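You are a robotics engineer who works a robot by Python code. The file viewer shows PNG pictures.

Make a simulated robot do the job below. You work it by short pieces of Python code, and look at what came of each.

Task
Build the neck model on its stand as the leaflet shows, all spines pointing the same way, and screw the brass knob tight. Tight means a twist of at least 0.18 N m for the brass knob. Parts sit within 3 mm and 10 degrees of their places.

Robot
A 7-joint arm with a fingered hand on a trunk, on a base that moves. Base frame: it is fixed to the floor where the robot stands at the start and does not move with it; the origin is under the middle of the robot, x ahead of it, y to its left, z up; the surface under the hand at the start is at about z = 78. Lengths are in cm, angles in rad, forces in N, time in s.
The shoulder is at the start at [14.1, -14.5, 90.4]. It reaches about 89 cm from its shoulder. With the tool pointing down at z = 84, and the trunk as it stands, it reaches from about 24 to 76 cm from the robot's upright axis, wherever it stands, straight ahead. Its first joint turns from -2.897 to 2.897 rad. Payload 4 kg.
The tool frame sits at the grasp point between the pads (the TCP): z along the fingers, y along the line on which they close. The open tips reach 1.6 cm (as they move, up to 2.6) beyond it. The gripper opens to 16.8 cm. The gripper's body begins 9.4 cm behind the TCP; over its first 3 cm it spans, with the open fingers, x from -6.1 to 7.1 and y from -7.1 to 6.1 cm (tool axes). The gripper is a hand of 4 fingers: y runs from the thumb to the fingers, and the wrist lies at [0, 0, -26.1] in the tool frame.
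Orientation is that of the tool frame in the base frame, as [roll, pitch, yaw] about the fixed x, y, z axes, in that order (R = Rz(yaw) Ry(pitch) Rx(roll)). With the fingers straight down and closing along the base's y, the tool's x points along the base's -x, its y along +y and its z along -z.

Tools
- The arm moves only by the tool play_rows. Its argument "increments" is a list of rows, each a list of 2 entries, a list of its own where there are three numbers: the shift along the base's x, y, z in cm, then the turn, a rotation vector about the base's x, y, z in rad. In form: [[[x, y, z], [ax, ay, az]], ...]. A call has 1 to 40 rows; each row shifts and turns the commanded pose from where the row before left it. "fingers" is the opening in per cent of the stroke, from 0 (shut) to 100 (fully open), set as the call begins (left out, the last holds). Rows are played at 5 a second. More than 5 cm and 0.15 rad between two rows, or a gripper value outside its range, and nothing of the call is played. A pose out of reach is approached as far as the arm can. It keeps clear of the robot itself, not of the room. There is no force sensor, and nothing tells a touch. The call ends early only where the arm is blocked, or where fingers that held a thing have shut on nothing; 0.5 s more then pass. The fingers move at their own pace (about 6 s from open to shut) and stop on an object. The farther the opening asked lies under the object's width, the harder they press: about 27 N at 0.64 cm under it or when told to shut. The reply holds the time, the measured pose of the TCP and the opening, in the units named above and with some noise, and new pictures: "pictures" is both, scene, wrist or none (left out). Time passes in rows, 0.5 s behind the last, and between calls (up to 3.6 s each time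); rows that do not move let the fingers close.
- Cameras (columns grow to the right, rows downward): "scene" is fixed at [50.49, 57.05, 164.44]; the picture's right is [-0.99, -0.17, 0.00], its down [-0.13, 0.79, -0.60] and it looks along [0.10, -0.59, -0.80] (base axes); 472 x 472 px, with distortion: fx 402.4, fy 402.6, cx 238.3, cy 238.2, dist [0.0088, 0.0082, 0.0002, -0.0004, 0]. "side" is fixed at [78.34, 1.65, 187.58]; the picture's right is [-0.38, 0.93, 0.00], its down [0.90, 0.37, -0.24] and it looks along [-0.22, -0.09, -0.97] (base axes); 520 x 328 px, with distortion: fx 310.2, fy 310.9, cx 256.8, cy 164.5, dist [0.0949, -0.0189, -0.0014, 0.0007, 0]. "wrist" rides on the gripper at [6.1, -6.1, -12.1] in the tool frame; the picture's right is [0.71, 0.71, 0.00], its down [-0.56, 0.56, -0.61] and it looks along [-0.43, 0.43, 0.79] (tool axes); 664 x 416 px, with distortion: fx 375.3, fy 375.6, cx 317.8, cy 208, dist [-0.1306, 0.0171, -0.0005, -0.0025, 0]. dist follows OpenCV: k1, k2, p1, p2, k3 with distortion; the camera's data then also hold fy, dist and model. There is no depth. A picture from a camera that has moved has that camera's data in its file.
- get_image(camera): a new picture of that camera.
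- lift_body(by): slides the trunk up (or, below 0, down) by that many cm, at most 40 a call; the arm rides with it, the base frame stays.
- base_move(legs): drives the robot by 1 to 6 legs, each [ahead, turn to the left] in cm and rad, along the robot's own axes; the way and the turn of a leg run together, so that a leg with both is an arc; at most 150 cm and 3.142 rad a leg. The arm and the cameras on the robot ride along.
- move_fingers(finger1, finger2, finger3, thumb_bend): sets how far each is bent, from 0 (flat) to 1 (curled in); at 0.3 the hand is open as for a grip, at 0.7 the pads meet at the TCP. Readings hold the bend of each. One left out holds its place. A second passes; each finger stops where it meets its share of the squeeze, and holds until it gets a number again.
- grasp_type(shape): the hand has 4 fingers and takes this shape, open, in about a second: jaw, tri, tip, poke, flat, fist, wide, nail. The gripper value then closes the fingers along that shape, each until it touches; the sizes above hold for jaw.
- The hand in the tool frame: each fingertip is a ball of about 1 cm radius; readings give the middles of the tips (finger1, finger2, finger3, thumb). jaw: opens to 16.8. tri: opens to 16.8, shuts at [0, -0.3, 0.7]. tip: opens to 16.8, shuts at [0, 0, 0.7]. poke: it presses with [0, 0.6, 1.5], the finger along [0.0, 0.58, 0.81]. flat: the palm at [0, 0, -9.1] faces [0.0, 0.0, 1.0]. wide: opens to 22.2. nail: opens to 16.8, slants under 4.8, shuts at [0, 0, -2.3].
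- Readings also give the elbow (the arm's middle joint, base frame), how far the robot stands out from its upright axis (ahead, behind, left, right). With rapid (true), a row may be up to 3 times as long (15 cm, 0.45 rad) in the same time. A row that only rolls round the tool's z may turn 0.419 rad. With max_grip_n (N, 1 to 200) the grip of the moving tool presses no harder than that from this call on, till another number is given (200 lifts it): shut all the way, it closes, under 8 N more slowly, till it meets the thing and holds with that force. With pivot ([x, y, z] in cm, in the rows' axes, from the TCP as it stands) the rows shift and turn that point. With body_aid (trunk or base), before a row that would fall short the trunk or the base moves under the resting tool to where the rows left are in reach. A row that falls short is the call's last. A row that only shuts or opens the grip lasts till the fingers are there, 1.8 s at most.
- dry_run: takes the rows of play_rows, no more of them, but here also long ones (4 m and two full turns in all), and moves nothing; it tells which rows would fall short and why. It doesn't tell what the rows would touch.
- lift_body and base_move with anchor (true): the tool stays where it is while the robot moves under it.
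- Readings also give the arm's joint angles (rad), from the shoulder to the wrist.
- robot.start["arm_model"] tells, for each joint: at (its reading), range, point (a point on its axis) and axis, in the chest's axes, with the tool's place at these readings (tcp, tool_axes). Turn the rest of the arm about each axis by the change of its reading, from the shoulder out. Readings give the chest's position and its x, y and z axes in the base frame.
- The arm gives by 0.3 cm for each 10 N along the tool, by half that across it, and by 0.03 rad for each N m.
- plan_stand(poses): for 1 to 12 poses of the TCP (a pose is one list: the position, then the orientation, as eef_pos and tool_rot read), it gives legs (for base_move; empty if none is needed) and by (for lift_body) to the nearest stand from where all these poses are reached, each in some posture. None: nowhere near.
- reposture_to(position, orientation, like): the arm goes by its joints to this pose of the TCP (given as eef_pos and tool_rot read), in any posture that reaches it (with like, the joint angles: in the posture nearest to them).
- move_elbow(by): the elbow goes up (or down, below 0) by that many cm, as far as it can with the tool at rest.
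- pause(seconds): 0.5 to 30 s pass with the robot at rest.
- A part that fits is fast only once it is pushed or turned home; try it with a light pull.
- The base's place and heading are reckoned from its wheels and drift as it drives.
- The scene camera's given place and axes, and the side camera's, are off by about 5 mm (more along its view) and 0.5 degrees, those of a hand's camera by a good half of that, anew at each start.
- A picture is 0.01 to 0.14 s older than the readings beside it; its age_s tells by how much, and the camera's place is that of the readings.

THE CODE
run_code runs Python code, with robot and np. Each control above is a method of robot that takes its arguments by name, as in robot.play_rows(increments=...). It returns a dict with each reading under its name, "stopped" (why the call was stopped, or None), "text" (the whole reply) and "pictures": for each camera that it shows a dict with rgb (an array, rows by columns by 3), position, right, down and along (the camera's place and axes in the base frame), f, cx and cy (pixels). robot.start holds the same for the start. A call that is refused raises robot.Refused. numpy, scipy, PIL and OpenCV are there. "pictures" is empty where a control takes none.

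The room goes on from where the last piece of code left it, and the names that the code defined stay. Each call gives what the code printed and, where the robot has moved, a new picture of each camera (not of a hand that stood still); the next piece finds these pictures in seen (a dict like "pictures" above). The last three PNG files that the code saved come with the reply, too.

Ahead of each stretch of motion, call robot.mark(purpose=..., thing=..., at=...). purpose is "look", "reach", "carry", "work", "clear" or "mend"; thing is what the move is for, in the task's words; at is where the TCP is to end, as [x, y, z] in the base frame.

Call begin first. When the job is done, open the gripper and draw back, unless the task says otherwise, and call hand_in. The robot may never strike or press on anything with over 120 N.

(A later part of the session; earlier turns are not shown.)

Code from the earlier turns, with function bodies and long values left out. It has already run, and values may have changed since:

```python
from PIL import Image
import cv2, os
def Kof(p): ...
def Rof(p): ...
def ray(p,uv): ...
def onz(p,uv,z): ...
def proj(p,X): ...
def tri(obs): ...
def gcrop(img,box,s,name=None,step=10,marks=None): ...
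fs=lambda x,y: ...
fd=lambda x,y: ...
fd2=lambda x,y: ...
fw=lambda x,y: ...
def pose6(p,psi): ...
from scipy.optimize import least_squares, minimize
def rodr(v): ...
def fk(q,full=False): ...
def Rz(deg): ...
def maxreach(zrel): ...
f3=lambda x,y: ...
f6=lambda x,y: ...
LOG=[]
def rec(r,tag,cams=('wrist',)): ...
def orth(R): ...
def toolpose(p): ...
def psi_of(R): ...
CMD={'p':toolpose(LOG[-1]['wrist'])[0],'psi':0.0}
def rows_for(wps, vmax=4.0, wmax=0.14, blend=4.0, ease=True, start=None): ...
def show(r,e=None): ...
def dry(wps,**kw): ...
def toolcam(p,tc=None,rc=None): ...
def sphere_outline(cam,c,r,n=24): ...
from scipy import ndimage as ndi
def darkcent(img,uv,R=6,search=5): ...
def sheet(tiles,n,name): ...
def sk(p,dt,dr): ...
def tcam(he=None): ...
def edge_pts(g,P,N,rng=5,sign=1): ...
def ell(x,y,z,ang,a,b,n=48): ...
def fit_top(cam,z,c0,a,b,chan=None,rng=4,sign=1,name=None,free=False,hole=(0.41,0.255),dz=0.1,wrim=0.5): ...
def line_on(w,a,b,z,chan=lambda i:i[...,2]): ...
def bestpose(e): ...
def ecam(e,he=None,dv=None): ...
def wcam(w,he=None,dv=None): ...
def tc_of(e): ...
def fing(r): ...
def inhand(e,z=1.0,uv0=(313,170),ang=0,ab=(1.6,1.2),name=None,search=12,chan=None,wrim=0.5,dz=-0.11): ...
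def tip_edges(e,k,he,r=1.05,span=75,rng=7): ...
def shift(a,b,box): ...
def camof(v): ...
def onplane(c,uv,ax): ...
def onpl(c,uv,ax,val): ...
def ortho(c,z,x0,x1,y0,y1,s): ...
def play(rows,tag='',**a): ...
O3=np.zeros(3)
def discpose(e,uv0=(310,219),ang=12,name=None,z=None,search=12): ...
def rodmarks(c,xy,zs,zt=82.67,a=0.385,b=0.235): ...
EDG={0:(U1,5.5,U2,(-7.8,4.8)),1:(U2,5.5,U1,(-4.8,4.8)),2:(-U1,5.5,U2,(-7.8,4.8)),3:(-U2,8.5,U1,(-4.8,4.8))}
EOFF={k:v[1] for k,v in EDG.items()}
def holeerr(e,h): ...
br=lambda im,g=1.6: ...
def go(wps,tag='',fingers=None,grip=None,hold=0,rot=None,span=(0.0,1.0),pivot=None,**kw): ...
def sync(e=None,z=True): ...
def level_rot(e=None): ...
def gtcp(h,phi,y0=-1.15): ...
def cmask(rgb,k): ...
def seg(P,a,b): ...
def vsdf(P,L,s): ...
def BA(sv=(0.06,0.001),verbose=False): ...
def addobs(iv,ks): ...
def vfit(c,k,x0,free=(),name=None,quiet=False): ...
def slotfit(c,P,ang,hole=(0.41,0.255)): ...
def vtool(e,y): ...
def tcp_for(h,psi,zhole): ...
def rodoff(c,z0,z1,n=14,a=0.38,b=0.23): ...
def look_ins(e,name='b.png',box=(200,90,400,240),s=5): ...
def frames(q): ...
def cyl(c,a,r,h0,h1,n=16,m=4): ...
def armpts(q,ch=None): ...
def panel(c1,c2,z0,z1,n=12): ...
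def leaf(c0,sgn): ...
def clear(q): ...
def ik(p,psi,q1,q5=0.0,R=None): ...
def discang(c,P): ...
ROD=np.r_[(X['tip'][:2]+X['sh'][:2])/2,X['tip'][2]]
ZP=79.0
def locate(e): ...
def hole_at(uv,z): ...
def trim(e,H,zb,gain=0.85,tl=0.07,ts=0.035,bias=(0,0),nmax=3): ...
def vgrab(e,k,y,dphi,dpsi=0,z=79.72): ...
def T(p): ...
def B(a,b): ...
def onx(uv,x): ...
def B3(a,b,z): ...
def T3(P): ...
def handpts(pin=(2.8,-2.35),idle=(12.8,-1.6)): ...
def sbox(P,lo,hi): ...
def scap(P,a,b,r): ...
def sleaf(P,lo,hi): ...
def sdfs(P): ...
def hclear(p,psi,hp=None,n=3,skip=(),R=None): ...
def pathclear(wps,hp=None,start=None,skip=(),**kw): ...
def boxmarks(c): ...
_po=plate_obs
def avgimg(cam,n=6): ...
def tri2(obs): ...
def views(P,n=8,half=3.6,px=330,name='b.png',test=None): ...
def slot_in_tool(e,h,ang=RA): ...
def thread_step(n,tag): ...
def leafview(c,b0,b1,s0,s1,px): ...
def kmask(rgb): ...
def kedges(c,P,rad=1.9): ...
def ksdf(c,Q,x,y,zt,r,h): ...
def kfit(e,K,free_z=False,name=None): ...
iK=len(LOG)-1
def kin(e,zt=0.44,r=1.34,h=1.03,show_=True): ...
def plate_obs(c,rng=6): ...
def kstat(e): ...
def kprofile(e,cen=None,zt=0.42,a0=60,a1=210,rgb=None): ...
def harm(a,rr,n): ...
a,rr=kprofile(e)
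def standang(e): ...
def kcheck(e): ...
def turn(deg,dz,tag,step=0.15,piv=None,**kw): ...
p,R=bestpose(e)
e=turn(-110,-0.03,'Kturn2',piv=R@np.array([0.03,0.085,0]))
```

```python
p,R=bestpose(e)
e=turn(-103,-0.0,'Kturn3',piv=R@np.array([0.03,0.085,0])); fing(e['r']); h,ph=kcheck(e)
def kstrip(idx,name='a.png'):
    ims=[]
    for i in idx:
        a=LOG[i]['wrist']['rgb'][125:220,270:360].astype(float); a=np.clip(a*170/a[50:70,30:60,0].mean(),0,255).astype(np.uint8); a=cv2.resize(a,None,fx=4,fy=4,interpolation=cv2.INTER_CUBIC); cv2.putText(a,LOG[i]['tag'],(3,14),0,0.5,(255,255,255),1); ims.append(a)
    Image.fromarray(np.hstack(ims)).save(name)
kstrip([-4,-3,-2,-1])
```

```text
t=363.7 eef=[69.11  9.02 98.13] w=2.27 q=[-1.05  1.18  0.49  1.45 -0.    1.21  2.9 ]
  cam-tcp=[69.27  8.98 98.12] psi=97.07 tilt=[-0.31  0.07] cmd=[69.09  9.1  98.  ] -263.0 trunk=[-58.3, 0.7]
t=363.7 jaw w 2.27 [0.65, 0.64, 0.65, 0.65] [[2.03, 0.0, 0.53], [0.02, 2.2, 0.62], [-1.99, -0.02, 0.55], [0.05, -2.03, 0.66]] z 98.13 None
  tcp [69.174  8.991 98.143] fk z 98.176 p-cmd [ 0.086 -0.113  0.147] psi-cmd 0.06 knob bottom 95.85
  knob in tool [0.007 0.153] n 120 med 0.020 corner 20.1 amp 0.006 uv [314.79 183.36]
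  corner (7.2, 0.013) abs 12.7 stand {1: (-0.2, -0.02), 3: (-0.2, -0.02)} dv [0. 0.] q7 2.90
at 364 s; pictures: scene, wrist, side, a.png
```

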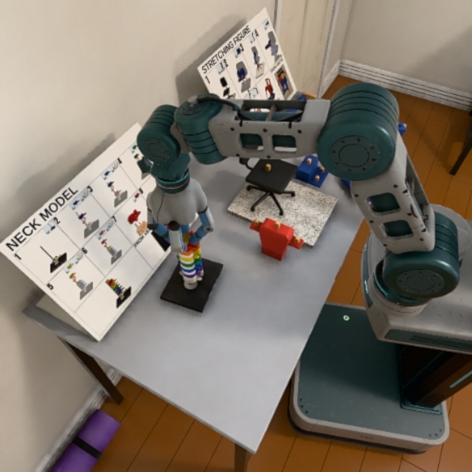

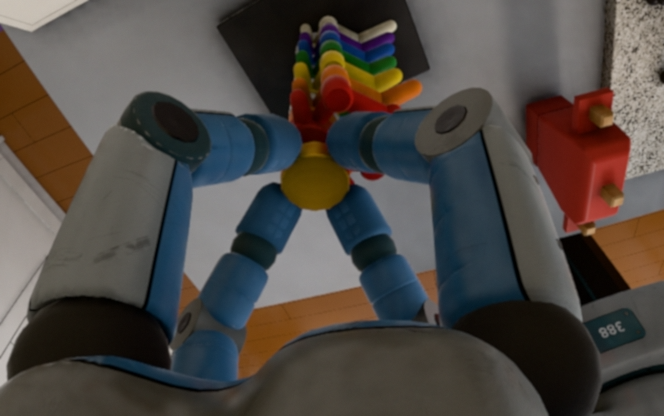

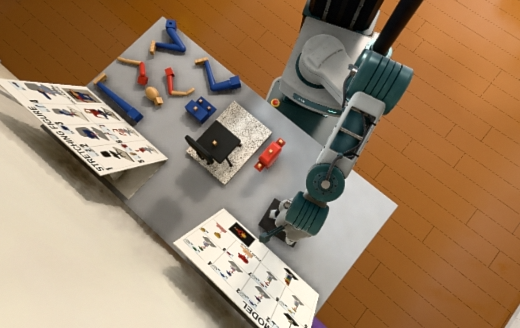

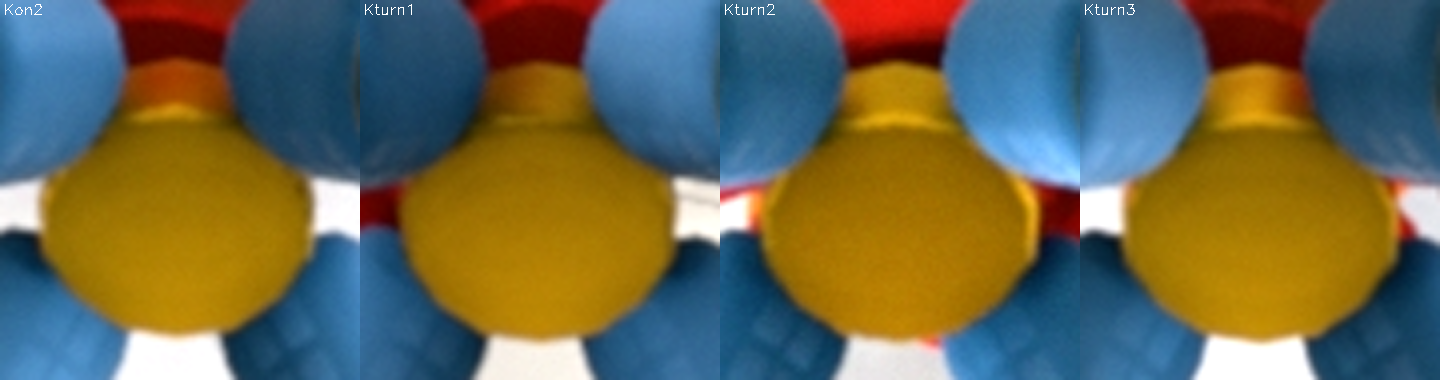

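```python
d=np.array([69.01,9.06,98.17])-CMD['p']; assert np.abs(d).max()<0.4
e=play([(d*0.5,O3),(d*0.5,O3),(O3,O3)],'Kopen1',fingers=23,max_grip_n=10); fing(e['r'])
assert min(np.hypot(*t[:2]) for t in e['r']['fingertips'])>2.5
def kfree(e):
    p,R=bestpose(e); Kn=kfit(e,np.array([*ROD[:2],97.75,1.335,1.03])); h=R.T@(Kn[:3]-p); ph=harm(*kprofile(e,h[:2],zt=h[2]+0.06),14)
    print('  tcp',np.round(p,3),'psi-cmd %.2f'%((psi_of(R)-CMD['psi']+180)%360-180),'corner',ph,'abs %.1f'%((psi_of(R)-ph[0])%(360/14))); return h
kfree(e)
e=turn(322,0,'Kback1',step=0.38); h=kfree(e); kstrip([-3,-2,-1])
```

```text
t=364.8 eef=[69.11  9.01 98.11] w=3.83 q=[-1.05  1.18  0.49  1.45 -0.    1.2   2.89]
  cam-tcp=[69.19  8.98 98.16] psi=97.44 tilt=[-0.28  0.06] cmd=[69.01  9.06 98.17] -263.0 trunk=[-58.3, 0.7]
t=364.8 jaw w 3.83 [0.61, 0.61, 0.61, 0.61] [[2.73, -0.04, 0.6], [0.02, 2.73, 0.7], [-2.76, -0.02, 0.65], [-0.03, -2.89, 0.82]] z 98.11 None
knob [68.965  9.014 97.75   1.335  1.03 ] n 190 med 0.024 tool [-0.052  0.171  0.415]
  tcp [69.143  8.984 98.164] psi-cmd 0.50 corner (6.3, 0.0143) abs 14.1
t=368.3 eef=[69.11  8.99 98.08] w=3.87 q=[-0.73  0.78  0.32  1.7  -0.    1.12 -2.66]
  cam-tcp=[69.1   8.91 98.09] psi=59.64 tilt=[-0.25  0.08] cmd=[69.01  9.06 98.17] 59.0 trunk=[-58.3, 0.7]
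knob [68.977  8.996 97.75   1.335  1.03 ] n 181 med 0.025 tool [-0.004  0.138  0.336]
  tcp [69.096  8.922 98.085] psi-cmd 0.56 corner (19.2, 0.0092) abs 14.6
at 368 s; pictures: scene, wrist, side, a.png
```

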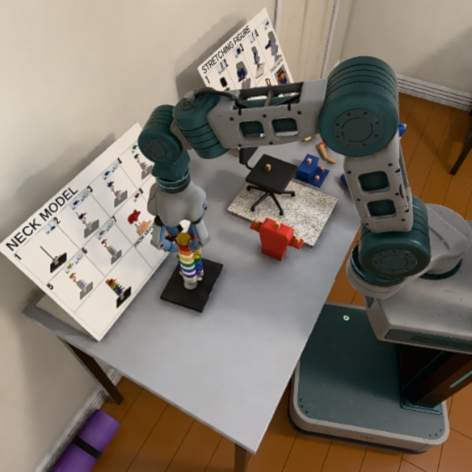

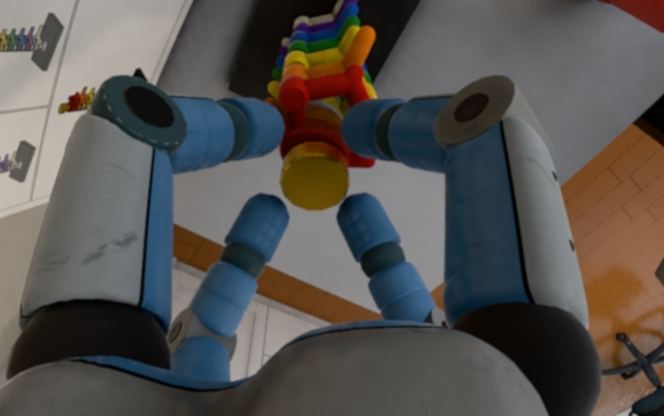

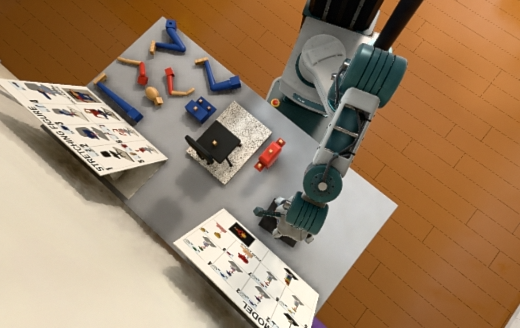

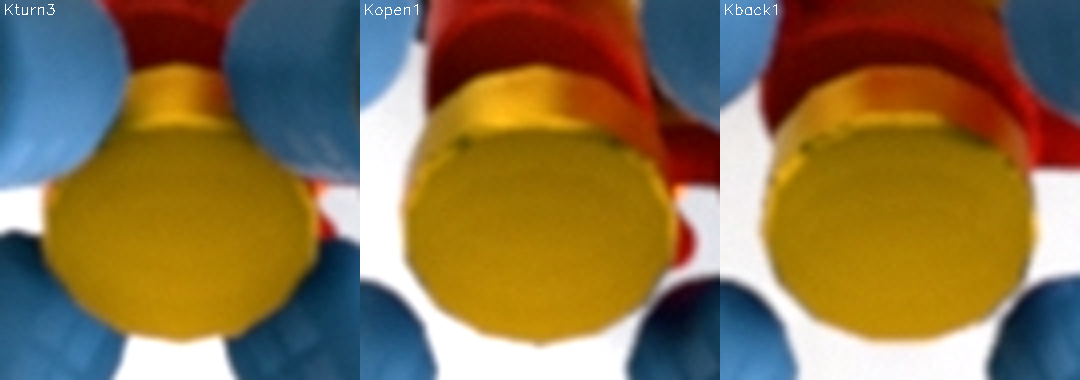

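```python
e=play([([0,0.03,0],O3)]+[(O3,O3)]*2,'Kgrip2',fingers=0,max_grip_n=8); fing(e['r']); h,ph0=kcheck(e); i0=len(LOG)-1
def slip(ph,ph0): return (ph[0]-ph0[0]+180/14)%(360/14)-180/14
for j,(dg,dz) in enumerate(((-90,-0.1),(-115,-0.03),(-115,-0.03))):
    e=turn(dg,dz,'Kturn2_%d'%j,step=0.15); h,ph=kcheck(e); sa=standang(e)
    if abs(slip(ph,ph0))>3.5 or not sa or max(abs(v[0]) for k,v in sa.items())>2: print('slip/stop',slip(ph,ph0)); break
fing(e['r']); kstrip(list(range(i0,len(LOG))))
```

```text
t=370.4 eef=[69.09  9.01 98.13] w=2.23 q=[-0.73  0.78  0.32  1.7  -0.    1.12 -2.66]
  cam-tcp=[69.06  8.96 98.12] psi=59.39 tilt=[-0.24  0.22] cmd=[69.01  9.09 98.17] 59.0 trunk=[-58.3, 0.7]
t=370.4 jaw w 2.23 [0.64, 0.64, 0.65, 0.65] [[2.09, -0.01, 0.61], [-0.05, 2.07, 0.68], [-2.07, 0.05, 0.56], [-0.04, -2.03, 0.66]] z 98.13 None
  tcp [69.059  8.958 98.112] fk z 98.084 p-cmd [ 0.049 -0.132 -0.058] psi-cmd 0.36 knob bottom 95.82
  knob in tool [0.036 0.089] n 98 med 0.011 corner 18.7 amp 0.005 uv [314.15 182.  ]
  corner (18.9, 0.0031) abs 14.7 stand {0: (-0.37, 0.29), 2: (-0.31, -0.0)} dv [0.09 0.01] q7 -2.66
t=373.0 eef=[69.06  8.94 98.18] w=2.23 q=[-0.85  0.94  0.38  1.62 -0.    1.14 -1.12]
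  cam-tcp=[69.    8.9  98.07] psi=-30.88 tilt=[-0.06  0.12] cmd=[69.01  9.09 98.07] -31.0 trunk=[-58.3, 0.7]
  tcp [69.068  8.912 98.129] fk z 98.141 p-cmd [ 0.058 -0.178  0.059] psi-cmd 0.12 knob bottom 95.84
  knob in tool [0.034 0.076] n 105 med 0.015 corner 15.4 amp 0.006 uv [313.89 181.83]
  corner (16.6, 0.0033) abs 3.9 stand {1: (-0.16, -0.0), 3: (-0.22, -0.0)} dv [-0.01 -0.04] q7 -1.12
t=376.4 eef=[69.    8.95 98.1 ] w=2.27 q=[-0.96  1.08  0.44  1.54  0.    1.17  0.86]
  cam-tcp=[69.09  8.98 98.13] psi=-145.81 tilt=[ 0.05 -0.14] cmd=[69.01  9.09 98.04] -146.0 trunk=[-58.3, 0.7]
  tcp [69.016  8.945 98.075] fk z 97.996 p-cmd [ 0.006 -0.145  0.035] psi-cmd 0.20 knob bottom 95.79
  knob in tool [-0.019  0.093] n 118 med 0.022 corner 7.7 amp 0.012 uv [313.26 182.88]
  corner (14.4, 0.0507) abs 19.8 stand {0: (0.33, 0.3), 2: (-0.49, -0.0)} dv [-0.06  0.01] q7 0.86
slip/stop -4.499999999999998
t=376.4 jaw w 2.27 [0.65, 0.65, 0.65, 0.65] [[2.09, -0.01, 0.61], [-0.05, 2.07, 0.68], [-2.07, 0.05, 0.56], [-0.04, -2.03, 0.66]] z 98.1 None
at 376 s; pictures: scene, wrist, side, a.png
```

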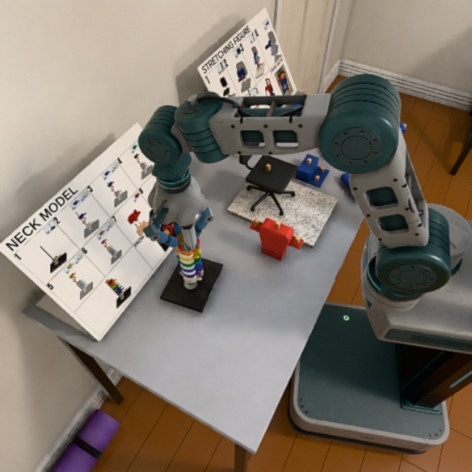

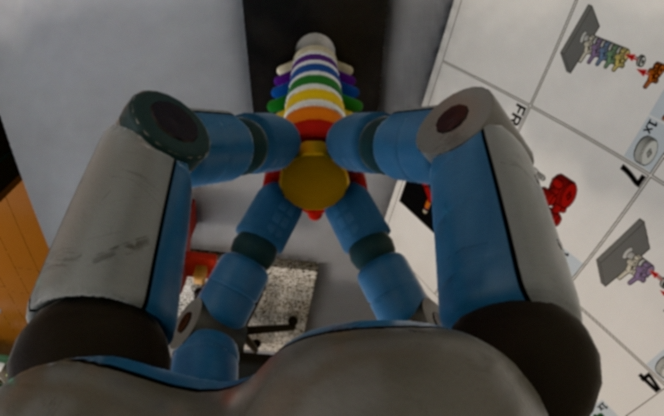

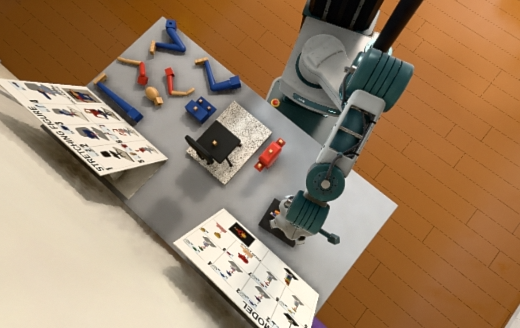

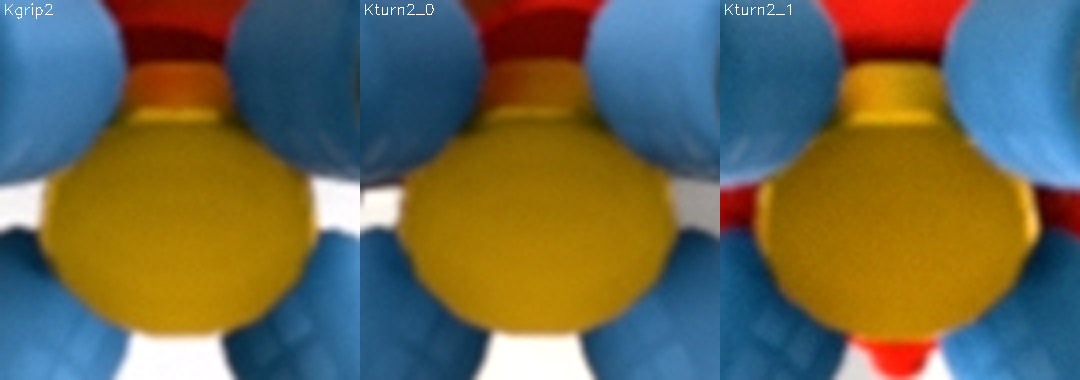

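```python
def kprofile(e,cen=None,zt=0.42,a0=62,a1=208,rgb=None):
    c=tcam(); img=(e['wrist']['rgb'] if rgb is None else rgb).astype(float); img=(img/255)**2.2
    cen=np.array(cen if cen is not None else kin(e,0.36,show_=False)[0][:2]); a=np.radians(np.arange(a0,a1,1.5)); rs=np.arange(1.15,1.56,0.005)
    P=np.c_[(cen[0]+np.outer(np.cos(a),rs)).ravel(),(cen[1]+np.outer(np.sin(a),rs)).ravel(),np.full(len(a)*len(rs),zt)]; uv=proj(c,P)
    I=np.stack([ndi.map_coordinates(img[...,j],[uv[:,1],uv[:,0]],order=3).reshape(len(a),len(rs)) for j in range(3)],-1)
    Bc=I[...,2]; bi=Bc[:,:14].mean(1,keepdims=True); bo=Bc[:,-14:].mean(1,keepdims=True); rr=rs[0]+0.005*np.clip((bo-Bc)/(bo-bi+1e-9),-.2,1.2).sum(1)
    ok=((bo-bi)[:,0]>0.01)&(Bc[:,-22:].std(1)<0.12*(bo-bi)[:,0]); ok=ndi.binary_erosion(ok,iterations=1)
    return a[ok],rr[ok]
def harm(a,rr,n=14):
    A=np.c_[np.cos(n*a),np.sin(n*a),np.ones_like(a),np.cos(a),np.sin(a)]; k=least_squares(lambda k:A@k-rr,np.linalg.lstsq(A,rr,rcond=None)[0],loss='soft_l1',f_scale=0.005).x
    return round(float(np.degrees(np.arctan2(k[1],k[0]))/n%(360/n)),1),round(float(np.hypot(*k[:2])),4),len(a)
for i in range(-9,0): print(LOG[i]['tag'],harm(*kprofile(LOG[i])))
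ph0=harm(*kprofile(LOG[i0]))
e=turn(-115,-0.04,'Kturn2_2'); h,ph=kcheck(e); kstrip(list(range(i0,len(LOG))))
```

```text
Kon2 (8.6, 0.0036, 41)
Kturn1 (3.6, 0.0046, 48)
Kturn2 (24.7, 0.0145, 15)
Kturn3 (6.7, 0.0082, 40)
Kopen1 (4.0, 0.0058, 35)
Kback1 (19.0, 0.0079, 38)
Kgrip2 (17.0, 0.004, 28)
Kturn2_0 (19.6, 0.008, 42)
Kturn2_1 (21.3, 0.0078, 10)
t=379.7 eef=[69.12  9.02 98.05] w=2.27 q=[-1.04  1.17  0.48  1.46  0.    1.2   2.85]
  cam-tcp=[69.15  9.08 98.1 ] psi=99.40 tilt=[-0.28 -0.05] cmd=[69.01  9.09 98.  ] -261.0 trunk=[-58.3, 0.7]
  tcp [69.133  8.99  98.099] fk z 98.147 p-cmd [ 0.123 -0.1    0.099] psi-cmd 0.33 knob bottom 95.81
  knob in tool [0.007 0.122] n 120 med 0.016 corner 16.0 amp 0.007 uv [314.23 182.92]
  corner (19.4, 0.0086, 39) abs 2.8 stand {1: (-0.14, -0.0), 3: (-0.17, -0.0)} dv [-0.   -0.02] q7 2.85
at 380 s; pictures: scene, wrist, side, a.png
```

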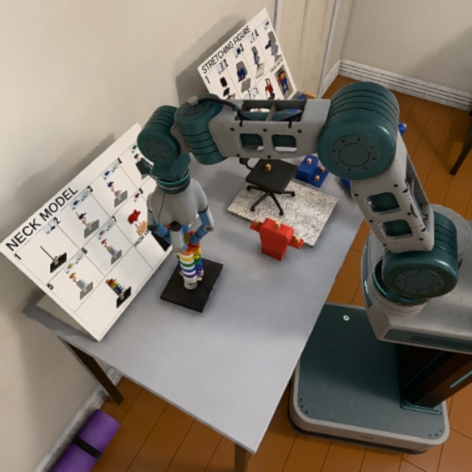

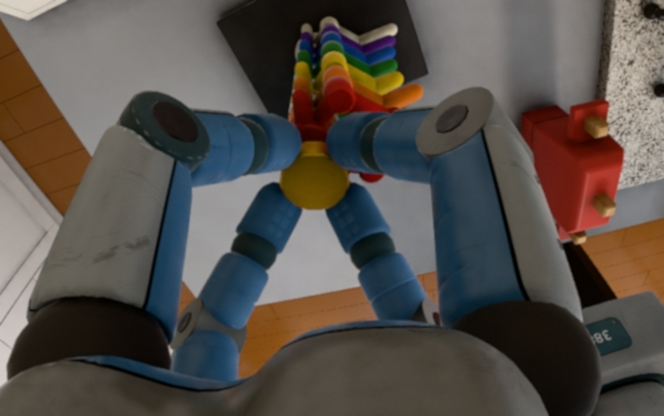

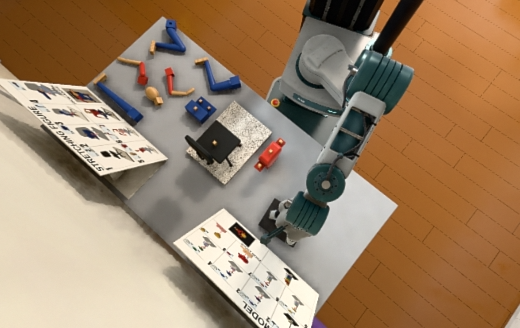

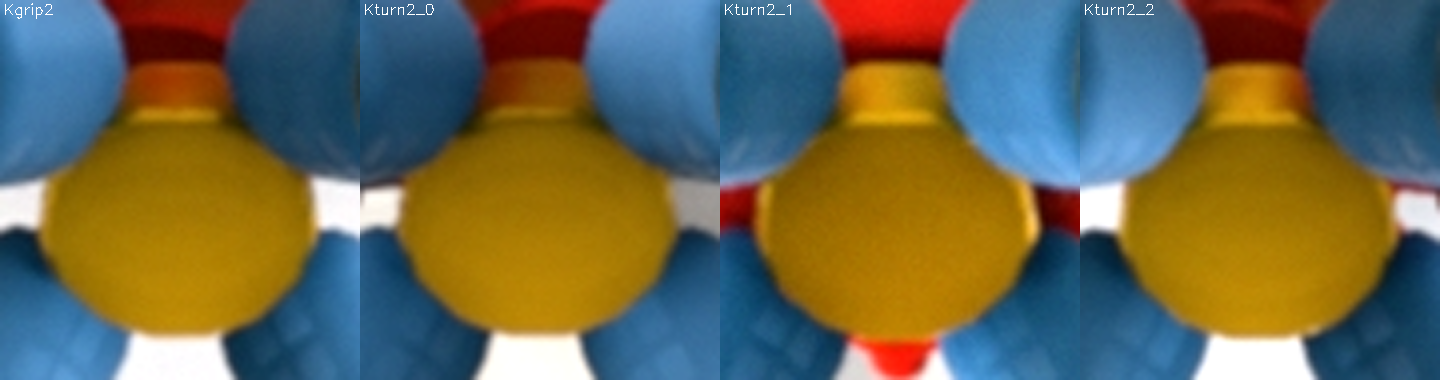

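```python
e=play([([0,0,0.22],O3)]*2,'Kpull'); fing(e['r']); h,ph=kcheck(e)
def gap(e):
    img=e['wrist']['rgb'].astype(float); out=[]
    for u0,u1 in((306,312),(312,318)):
        pr=img[:,u0:u1].mean(1); G=pr[:,1]; Rr=pr[:,0]
        k=132+np.argmax(np.diff(G)[132:148]); a,b=G[k-3],G[k+4]; vk=k+4.5-((G[k-3:k+5]-a)/(b-a)).sum()
        j=118+np.argmin(np.diff(Rr)[118:k-3]); a,b=Rr[j-2],Rr[j+3]; vr=j+3.5-((Rr[j-2:j+4]-a)/(b-a)).sum(); out.append((round(vk,2),round(vr,2),round(vk-vr,2)))
    return out
for x in LOG[-12:]:
    if x['tag'] in('Kturn3','Kopen1','Kturn2_2','Kpull','Kon2','Kback1','Kgrip2','Kon'): print(x['tag'],np.array(gap(x)).tolist())
kstrip([i0-3,-2,-1])
```

```text
t=381.3 eef=[69.08  8.9  98.3 ] w=2.26 q=[-1.04  1.16  0.48  1.46  0.    1.2   2.85]
  cam-tcp=[69.07  9.01 98.24] psi=99.37 tilt=[-0.43  0.  ] cmd=[69.01  9.09 98.44] -261.0 trunk=[-58.3, 0.7]
t=381.3 jaw w 2.26 [0.65, 0.64, 0.65, 0.65] [[2.09, -0.01, 0.61], [-0.05, 2.07, 0.68], [-1.99, -0.05, 0.62], [-0.04, -2.03, 0.66]] z 98.3 None
  tcp [69.06   8.943 98.254] fk z 98.218 p-cmd [ 0.05  -0.147 -0.186] psi-cmd 0.40 knob bottom 95.96
  knob in tool [0.059 0.085] n 118 med 0.013 corner 17.5 amp 0.009 uv [314.51 181.6 ]
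  corner (18.3, 0.0081, 41) abs 4.0 stand {1: (-0.37, 0.0), 3: (-0.47, 0.0)} dv [-0.   -0.03] q7 2.85
Kon [[140.33, 126.41, 13.91], [139.64, 127.02, 12.61]]
Kon2 [[139.88, 129.29, 10.59], [139.06, 129.8, 9.26]]
Kturn3 [[141.33, 127.49, 13.84], [140.62, 128.23, 12.39]]
Kopen1 [[141.76, 128.02, 13.74], [140.91, 128.73, 12.18]]
Kback1 [[140.84, 132.46, 8.39], [140.91, 132.78, 8.13]]
Kgrip2 [[139.86, 131.0, 8.86], [139.78, 131.59, 8.19]]
Kturn2_2 [[140.36, 127.57, 12.79], [140.35, 128.25, 12.1]]
Kpull [[139.58, 126.53, 13.05], [139.53, 127.45, 12.08]]
at 381 s; pictures: scene, wrist, side, a.png
```

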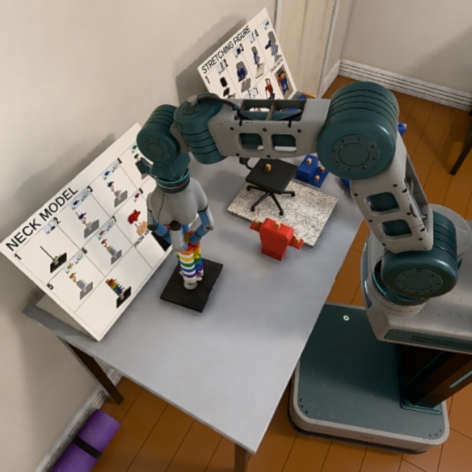

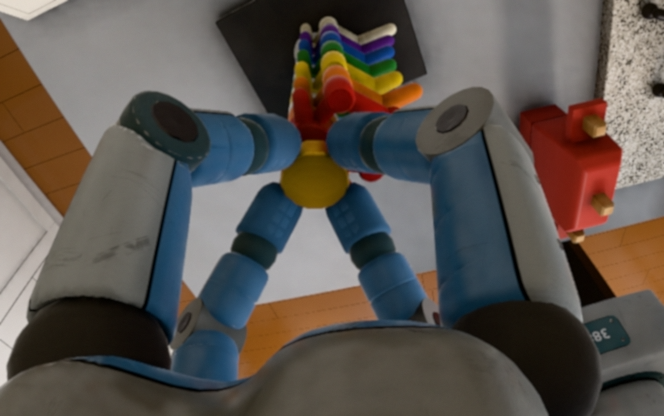

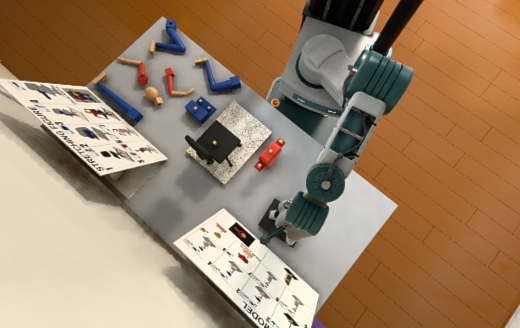

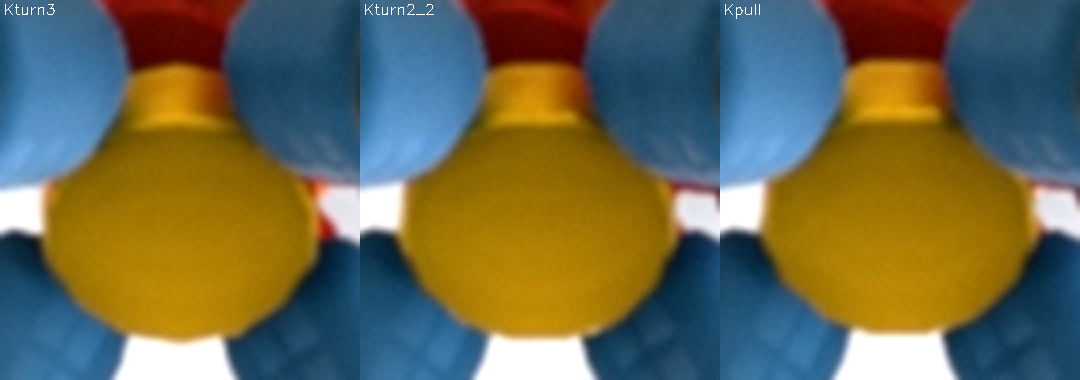

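```python
def regrip(z,grip,tag,deg=320):
    d=np.array([69.0,9.09,z])-CMD['p']; assert np.abs(d).max()<0.5
    e=play([(d*0.5,O3),(d*0.5,O3),(O3,O3)],'Kopen'+tag,fingers=22,max_grip_n=10)
    assert min(np.hypot(*t[:2]) for t in e['r']['fingertips'])>2.45
    kfree(e); print(np.array(gap(e)).tolist())
    e=turn(deg,0,'Kback'+tag,step=0.4); kfree(e); print(np.array(gap(e)).tolist())
    e=play([(O3,O3)]*2,'Kgrip'+tag,fingers=0,max_grip_n=grip); fing(e['r']); return e
e=regrip(98.1,9,'3'); h,ph0=kcheck(e); i0=len(LOG)-1
for j,(dg,dz) in enumerate(((-90,-0.08),(-115,-0.03),(-115,-0.03))):
    e=turn(dg,dz,'Kturn3_%d'%j,step=0.15); h,ph=kcheck(e); sa=standang(e); lag=(psi_of(bestpose(e)[1])-CMD['psi']+180)%360-180
    if abs(slip(ph,ph0))>5 or lag>0.75 or not sa or max(abs(v[0]) for k,v in sa.items())>2: print('slip/stop',slip(ph,ph0),lag); break
fing(e['r']); kstrip(list(range(i0,len(LOG))))
```

```text
t=382.5 eef=[69.03  8.93 98.42] w=3.71 q=[-1.04  1.16  0.48  1.46  0.    1.2   2.85]
  cam-tcp=[69.13  8.87 98.25] psi=99.39 tilt=[-0.12 -0.15] cmd=[69.    9.09 98.1 ] -261.0 trunk=[-58.3, 0.7]
knob [69.025  9.    97.75   1.335  1.03 ] n 186 med 0.021 tool [-0.134  0.042  0.566]
  tcp [69.089  8.875 98.316] psi-cmd 0.39 corner (20.1, 0.0035, 44) abs 2.1
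[[139.04, 126.99, 12.05], [139.15, 128.24, 10.91]]
t=385.8 eef=[69.06  8.94 98.3 ] w=3.71 q=[-0.72  0.78  0.32  1.7  -0.01  1.12 -2.66]
  cam-tcp=[69.03  8.88 98.19] psi=59.39 tilt=[0.08 0.2 ] cmd=[69.    9.09 98.1 ] 59.0 trunk=[-58.3, 0.7]
knob [69.005  9.007 97.75   1.335  1.03 ] n 187 med 0.026 tool [-0.056  0.1    0.504]
  tcp [69.062  8.905 98.254] psi-cmd 0.39 corner (5.4, 0.0099, 88) abs 2.6
[[139.53, 131.51, 8.03], [139.09, 132.29, 6.8]]
t=387.2 eef=[69.05  9.   98.26] w=2.39 q=[-0.72  0.78  0.32  1.7  -0.01  1.12 -2.66]
  cam-tcp=[69.25  8.95 98.09] psi=59.55 tilt=[0.12 0.17] cmd=[69.    9.09 98.1 ] 59.0 trunk=[-58.3, 0.7]
t=387.2 jaw w 2.39 [0.65, 0.64, 0.65, 0.64] [[2.02, 0.0, 0.58], [0.03, 2.05, 0.56], [-2.02, 0.06, 0.73], [0.03, -1.94, 0.57]] z 98.26 None
  tcp [69.148  8.956 98.196] fk z 98.236 p-cmd [ 0.148 -0.134  0.096] psi-cmd 0.52 knob bottom 95.91
  knob in tool [0.045 0.069] n 98 med 0.014 corner 18.8 amp 0.003 uv [313.97 181.56]
  corner (17.3, 0.0019, 39) abs 16.5 stand {0: (-0.46, 0.3), 2: (-0.9, 0.0)} dv [ 0.01 -0.05] q7 -2.66
t=390.8 eef=[69.09  8.96 98.22] w=2.31 q=[-0.86  0.95  0.38  1.62 -0.01  1.14 -1.12]
  cam-tcp=[69.07  8.9  98.15] psi=-30.42 tilt=[0.06 0.15] cmd=[69.    9.09 98.02] -31.0 trunk=[-58.3, 0.7]
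  tcp [69.083  8.915 98.163] fk z 98.115 p-cmd [ 0.083 -0.175  0.143] psi-cmd 0.52 knob bottom 95.87
  knob in tool [0.046 0.052] n 103 med 0.012 corner 15.2 amp 0.005 uv [313.68 181.31]
  corner (4.4, 0.0071, 50) abs 16.5 stand {1: (-0.49, 0.0), 3: (-0.55, 0.0)} dv [-0.01 -0.06] q7 -1.12
slip/stop 12.814285714285713 0.5161493222107367
t=390.8 jaw w 2.31 [0.65, 0.64, 0.65, 0.64] [[2.02, 0.0, 0.58], [-0.01, 2.14, 0.68], [-2.02, 0.06, 0.73], [0.03, -1.94, 0.57]] z 98.22 None
at 391 s; pictures: scene, wrist, side, a.png
```

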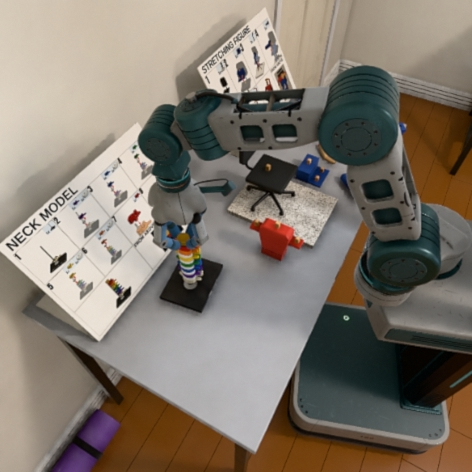

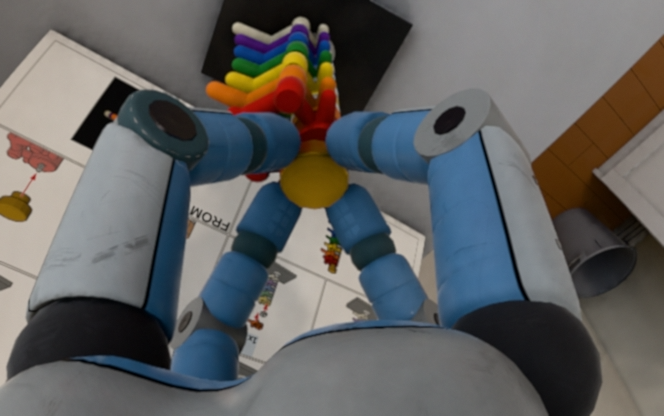

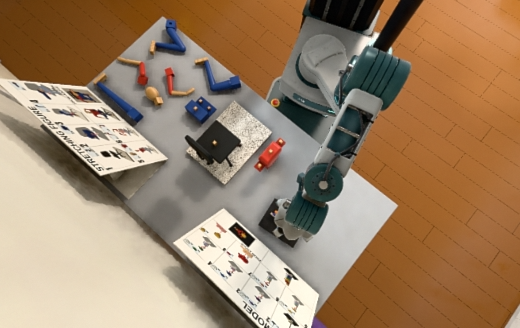

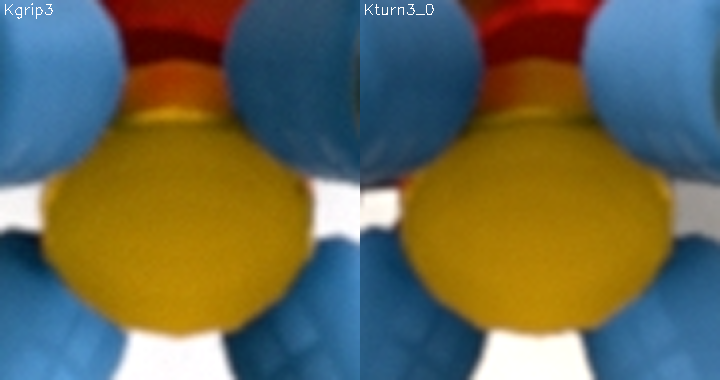

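```python
def kprofile(e,cen=None,zt=0.42,a0=62,a1=208,rgb=None):
    c=tcam(); img=(e['wrist']['rgb'] if rgb is None else rgb).astype(float)
    cen=np.array(cen if cen is not None else kin(e,0.36,show_=False)[0][:2]); a=np.radians(np.arange(a0,a1,1.5)); rs=np.arange(1.1,1.62,0.01)
    P=np.c_[(cen[0]+np.outer(np.cos(a),rs)).ravel(),(cen[1]+np.outer(np.sin(a),rs)).ravel(),np.full(len(a)*len(rs),zt)]; uv=proj(c,P)
    I=np.stack([ndi.map_coordinates(img[...,j],[uv[:,1],uv[:,0]],order=3).reshape(len(a),len(rs)) for j in range(3)],-1)
    G=np.minimum(I[...,0],1.35*I[...,1])*0.6+0.3*I[...,1]-0.9*I[...,2]; gi=G[:,:8].mean(1,keepdims=True); go_=G[:,-8:].mean(1,keepdims=True)
    rr=rs[0]+0.01*np.clip((G-go_)/(gi-go_),-.1,1.05).sum(1); red=((I[:,26:,0]-1.45*I[:,26:,1]).max(1)>15)
    return a[~red],rr[~red]
def harm(a,rr,n=14):
    A=np.c_[np.cos(n*a),np.sin(n*a),np.polynomial.legendre.legvander((a-a.mean())/np.ptp(a)*2,4)]; k=np.linalg.lstsq(A,rr,rcond=None)[0]
    return round(float(np.degrees(np.arctan2(k[1],k[0]))/n%(360/n)),1),round(float(np.hypot(*k[:2])),4),len(a)
for i in range(-15,0): print(LOG[i]['tag'],harm(*kprofile(LOG[i])))
ph0=(6.0,)
e=turn(-90,-0.02,'Kturn3_1'); h,ph=kcheck(e); fing(e['r']); kstrip(list(range(i0,len(LOG))))
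```

```text
Kon2 (7.2, 0.0128, 98)
Kturn1 (6.9, 0.0132, 98)
Kturn2 (6.2, 0.012, 94)
Kturn3 (7.4, 0.013, 98)
Kopen1 (6.6, 0.0123, 97)
Kback1 (20.4, 0.0083, 98)
Kgrip2 (18.8, 0.0033, 98)
Kturn2_0 (16.4, 0.0037, 98)
Kturn2_1 (16.0, 0.0045, 73)
Kturn2_2 (16.2, 0.0035, 98)
Kpull (15.3, 0.0038, 98)
Kopen3 (20.2, 0.0066, 93)
Kback3 (5.6, 0.0118, 98)
Kgrip3 (6.5, 0.0132, 98)
Kturn3_0 (6.4, 0.0132, 98)
t=393.5 eef=[68.94  8.95 98.11] w=2.34 q=[-0.96  1.07  0.43  1.54  0.    1.16  0.43]
  cam-tcp=[68.94  8.96 98.11] psi=-120.75 tilt=[ 0.27 -0.05] cmd=[69.    9.09 98.  ] -121.0 trunk=[-58.3, 0.7]
  tcp [68.987  8.935 98.099] fk z 98.080 p-cmd [-0.013 -0.155  0.099] psi-cmd 0.26 knob bottom 95.81
  knob in tool [0.021 0.08 ] n 116 med 0.015 corner 6.7 amp 0.004 uv [313.73 182.09]
  corner (5.7, 0.0107, 98) abs 2.1 stand {0: (-0.82, 0.05), 2: (-0.83, 0.0)} dv [-0.04  0.01] q7 0.43
t=393.5 jaw w 2.34 [0.65, 0.65, 0.65, 0.64] [[2.02, 0.0, 0.58], [0.04, 2.1, 0.61], [-2.02, 0.06, 0.73], [0.03, -1.94, 0.57]] z 98.11 None
at 394 s; pictures: scene, wrist, side, a.png
```

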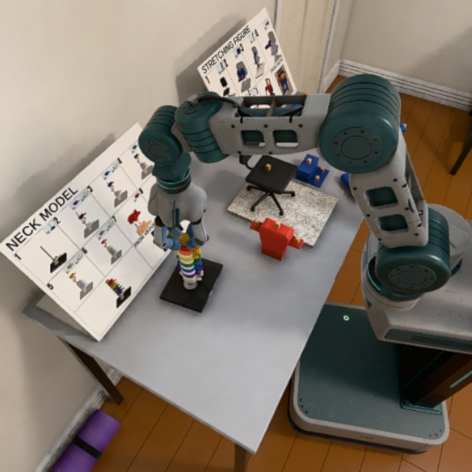

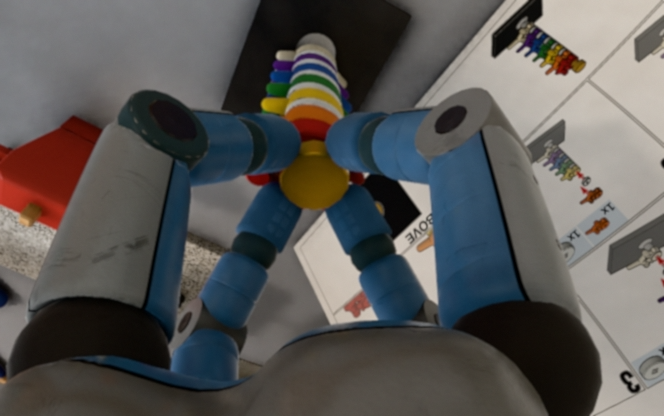

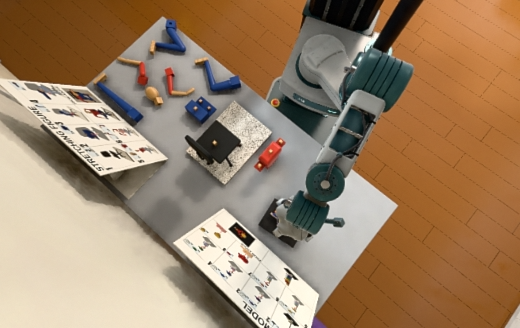

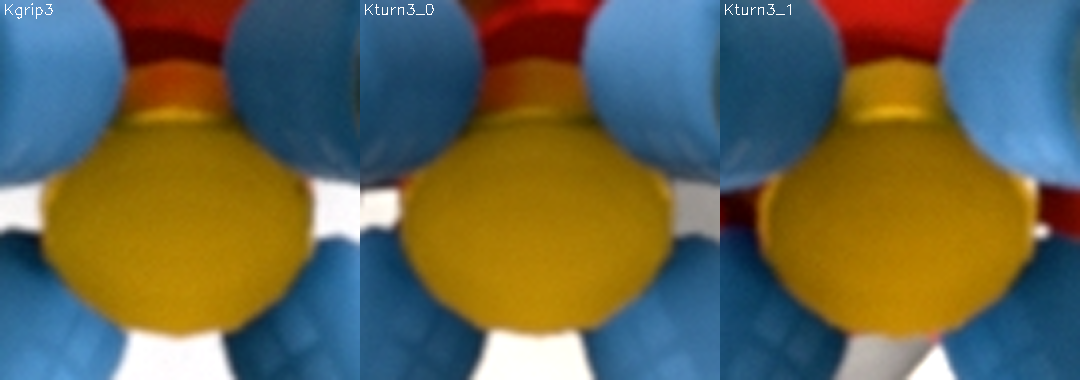

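```python
for j,(dg,dz) in enumerate(((-64,-0.03),(-39,-0.01),(-39,-0.01))):
    e=turn(dg,dz,'Kturn3_%d'%(j+2),step=0.15); h,ph=kcheck(e); sa=standang(e); lag=(psi_of(bestpose(e)[1])-CMD['psi']+180)%360-180
    if abs(slip(ph,ph0))>3 or ph[1]<0.008 or lag>0.75 or not sa or max(abs(v[0]) for k,v in sa.items())>2: print('slip/stop',slip(ph,ph0),lag); break
fing(e['r']); kstrip([-4,-3,-2,-1])
```

```text
t=395.7 eef=[68.96  9.   98.08] w=2.41 q=[-0.99  1.1   0.45  1.52  0.    1.17  1.54]
  cam-tcp=[69.12  9.02 98.03] psi=175.29 tilt=[ 0.09 -0.13] cmd=[69.    9.09 97.97] -185.0 trunk=[-58.3, 0.7]
  tcp [69.057  8.992 98.052] fk z 98.043 p-cmd [ 0.057 -0.098  0.082] psi-cmd 0.24 knob bottom 95.76
  knob in tool [0.007 0.091] n 117 med 0.026 corner 14.3 amp 0.005 uv [313.69 182.46]
  corner (5.8, 0.012, 79) abs 15.2 stand {2: (-0.84, 0.0), 3: (-1.04, -0.0)} dv [-0.04  0.08] q7 1.54
t=397.4 eef=[69.08  9.07 98.04] w=2.32 q=[-1.04  1.16  0.48  1.47  0.    1.19  2.21]
  cam-tcp=[69.15  9.07 98.01] psi=136.41 tilt=[-0.09 -0.01] cmd=[69.    9.09 97.96] -224.0 trunk=[-58.3, 0.7]
  tcp [69.109  9.055 98.045] fk z 98.081 p-cmd [ 0.109 -0.035  0.085] psi-cmd 0.38 knob bottom 95.75
  knob in tool [0.053 0.079] n 115 med 0.015 corner 17.2 amp 0.006 uv [314.28 181.59]
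  corner (7.7, 0.0135, 98) abs 0.1 stand {1: (-0.65, 0.0), 2: (-0.71, -0.0), 3: (-0.6, 0.0)} dv [-0.08 -0.03] q7 2.21
t=398.8 eef=[69.12  9.06 98.03] w=2.38 q=[-1.04  1.17  0.48  1.46 -0.    1.19  2.89]
  cam-tcp=[69.17  8.9  98.05] psi=97.32 tilt=[0.07 0.04] cmd=[69.    9.09 97.95] -263.0 trunk=[-58.3, 0.7]
  tcp [69.139  8.971 98.054] fk z 98.088 p-cmd [ 0.139 -0.119  0.104] psi-cmd 0.26 knob bottom 95.76
  knob in tool [0.053 0.087] n 118 med 0.017 corner 20.1 amp 0.006 uv [314.44 181.72]
  corner (7.5, 0.0145, 98) abs 12.6 stand {1: (-0.55, -0.03), 3: (-0.69, -0.03)} dv [-0.   -0.02] q7 2.89
t=398.8 jaw w 2.38 [0.65, 0.64, 0.65, 0.64] [[2.02, 0.0, 0.58], [0.04, 2.1, 0.61], [-2.02, 0.06, 0.73], [0.03, -1.94, 0.57]] z 98.03 None
at 399 s; pictures: scene, wrist, side, a.png
```

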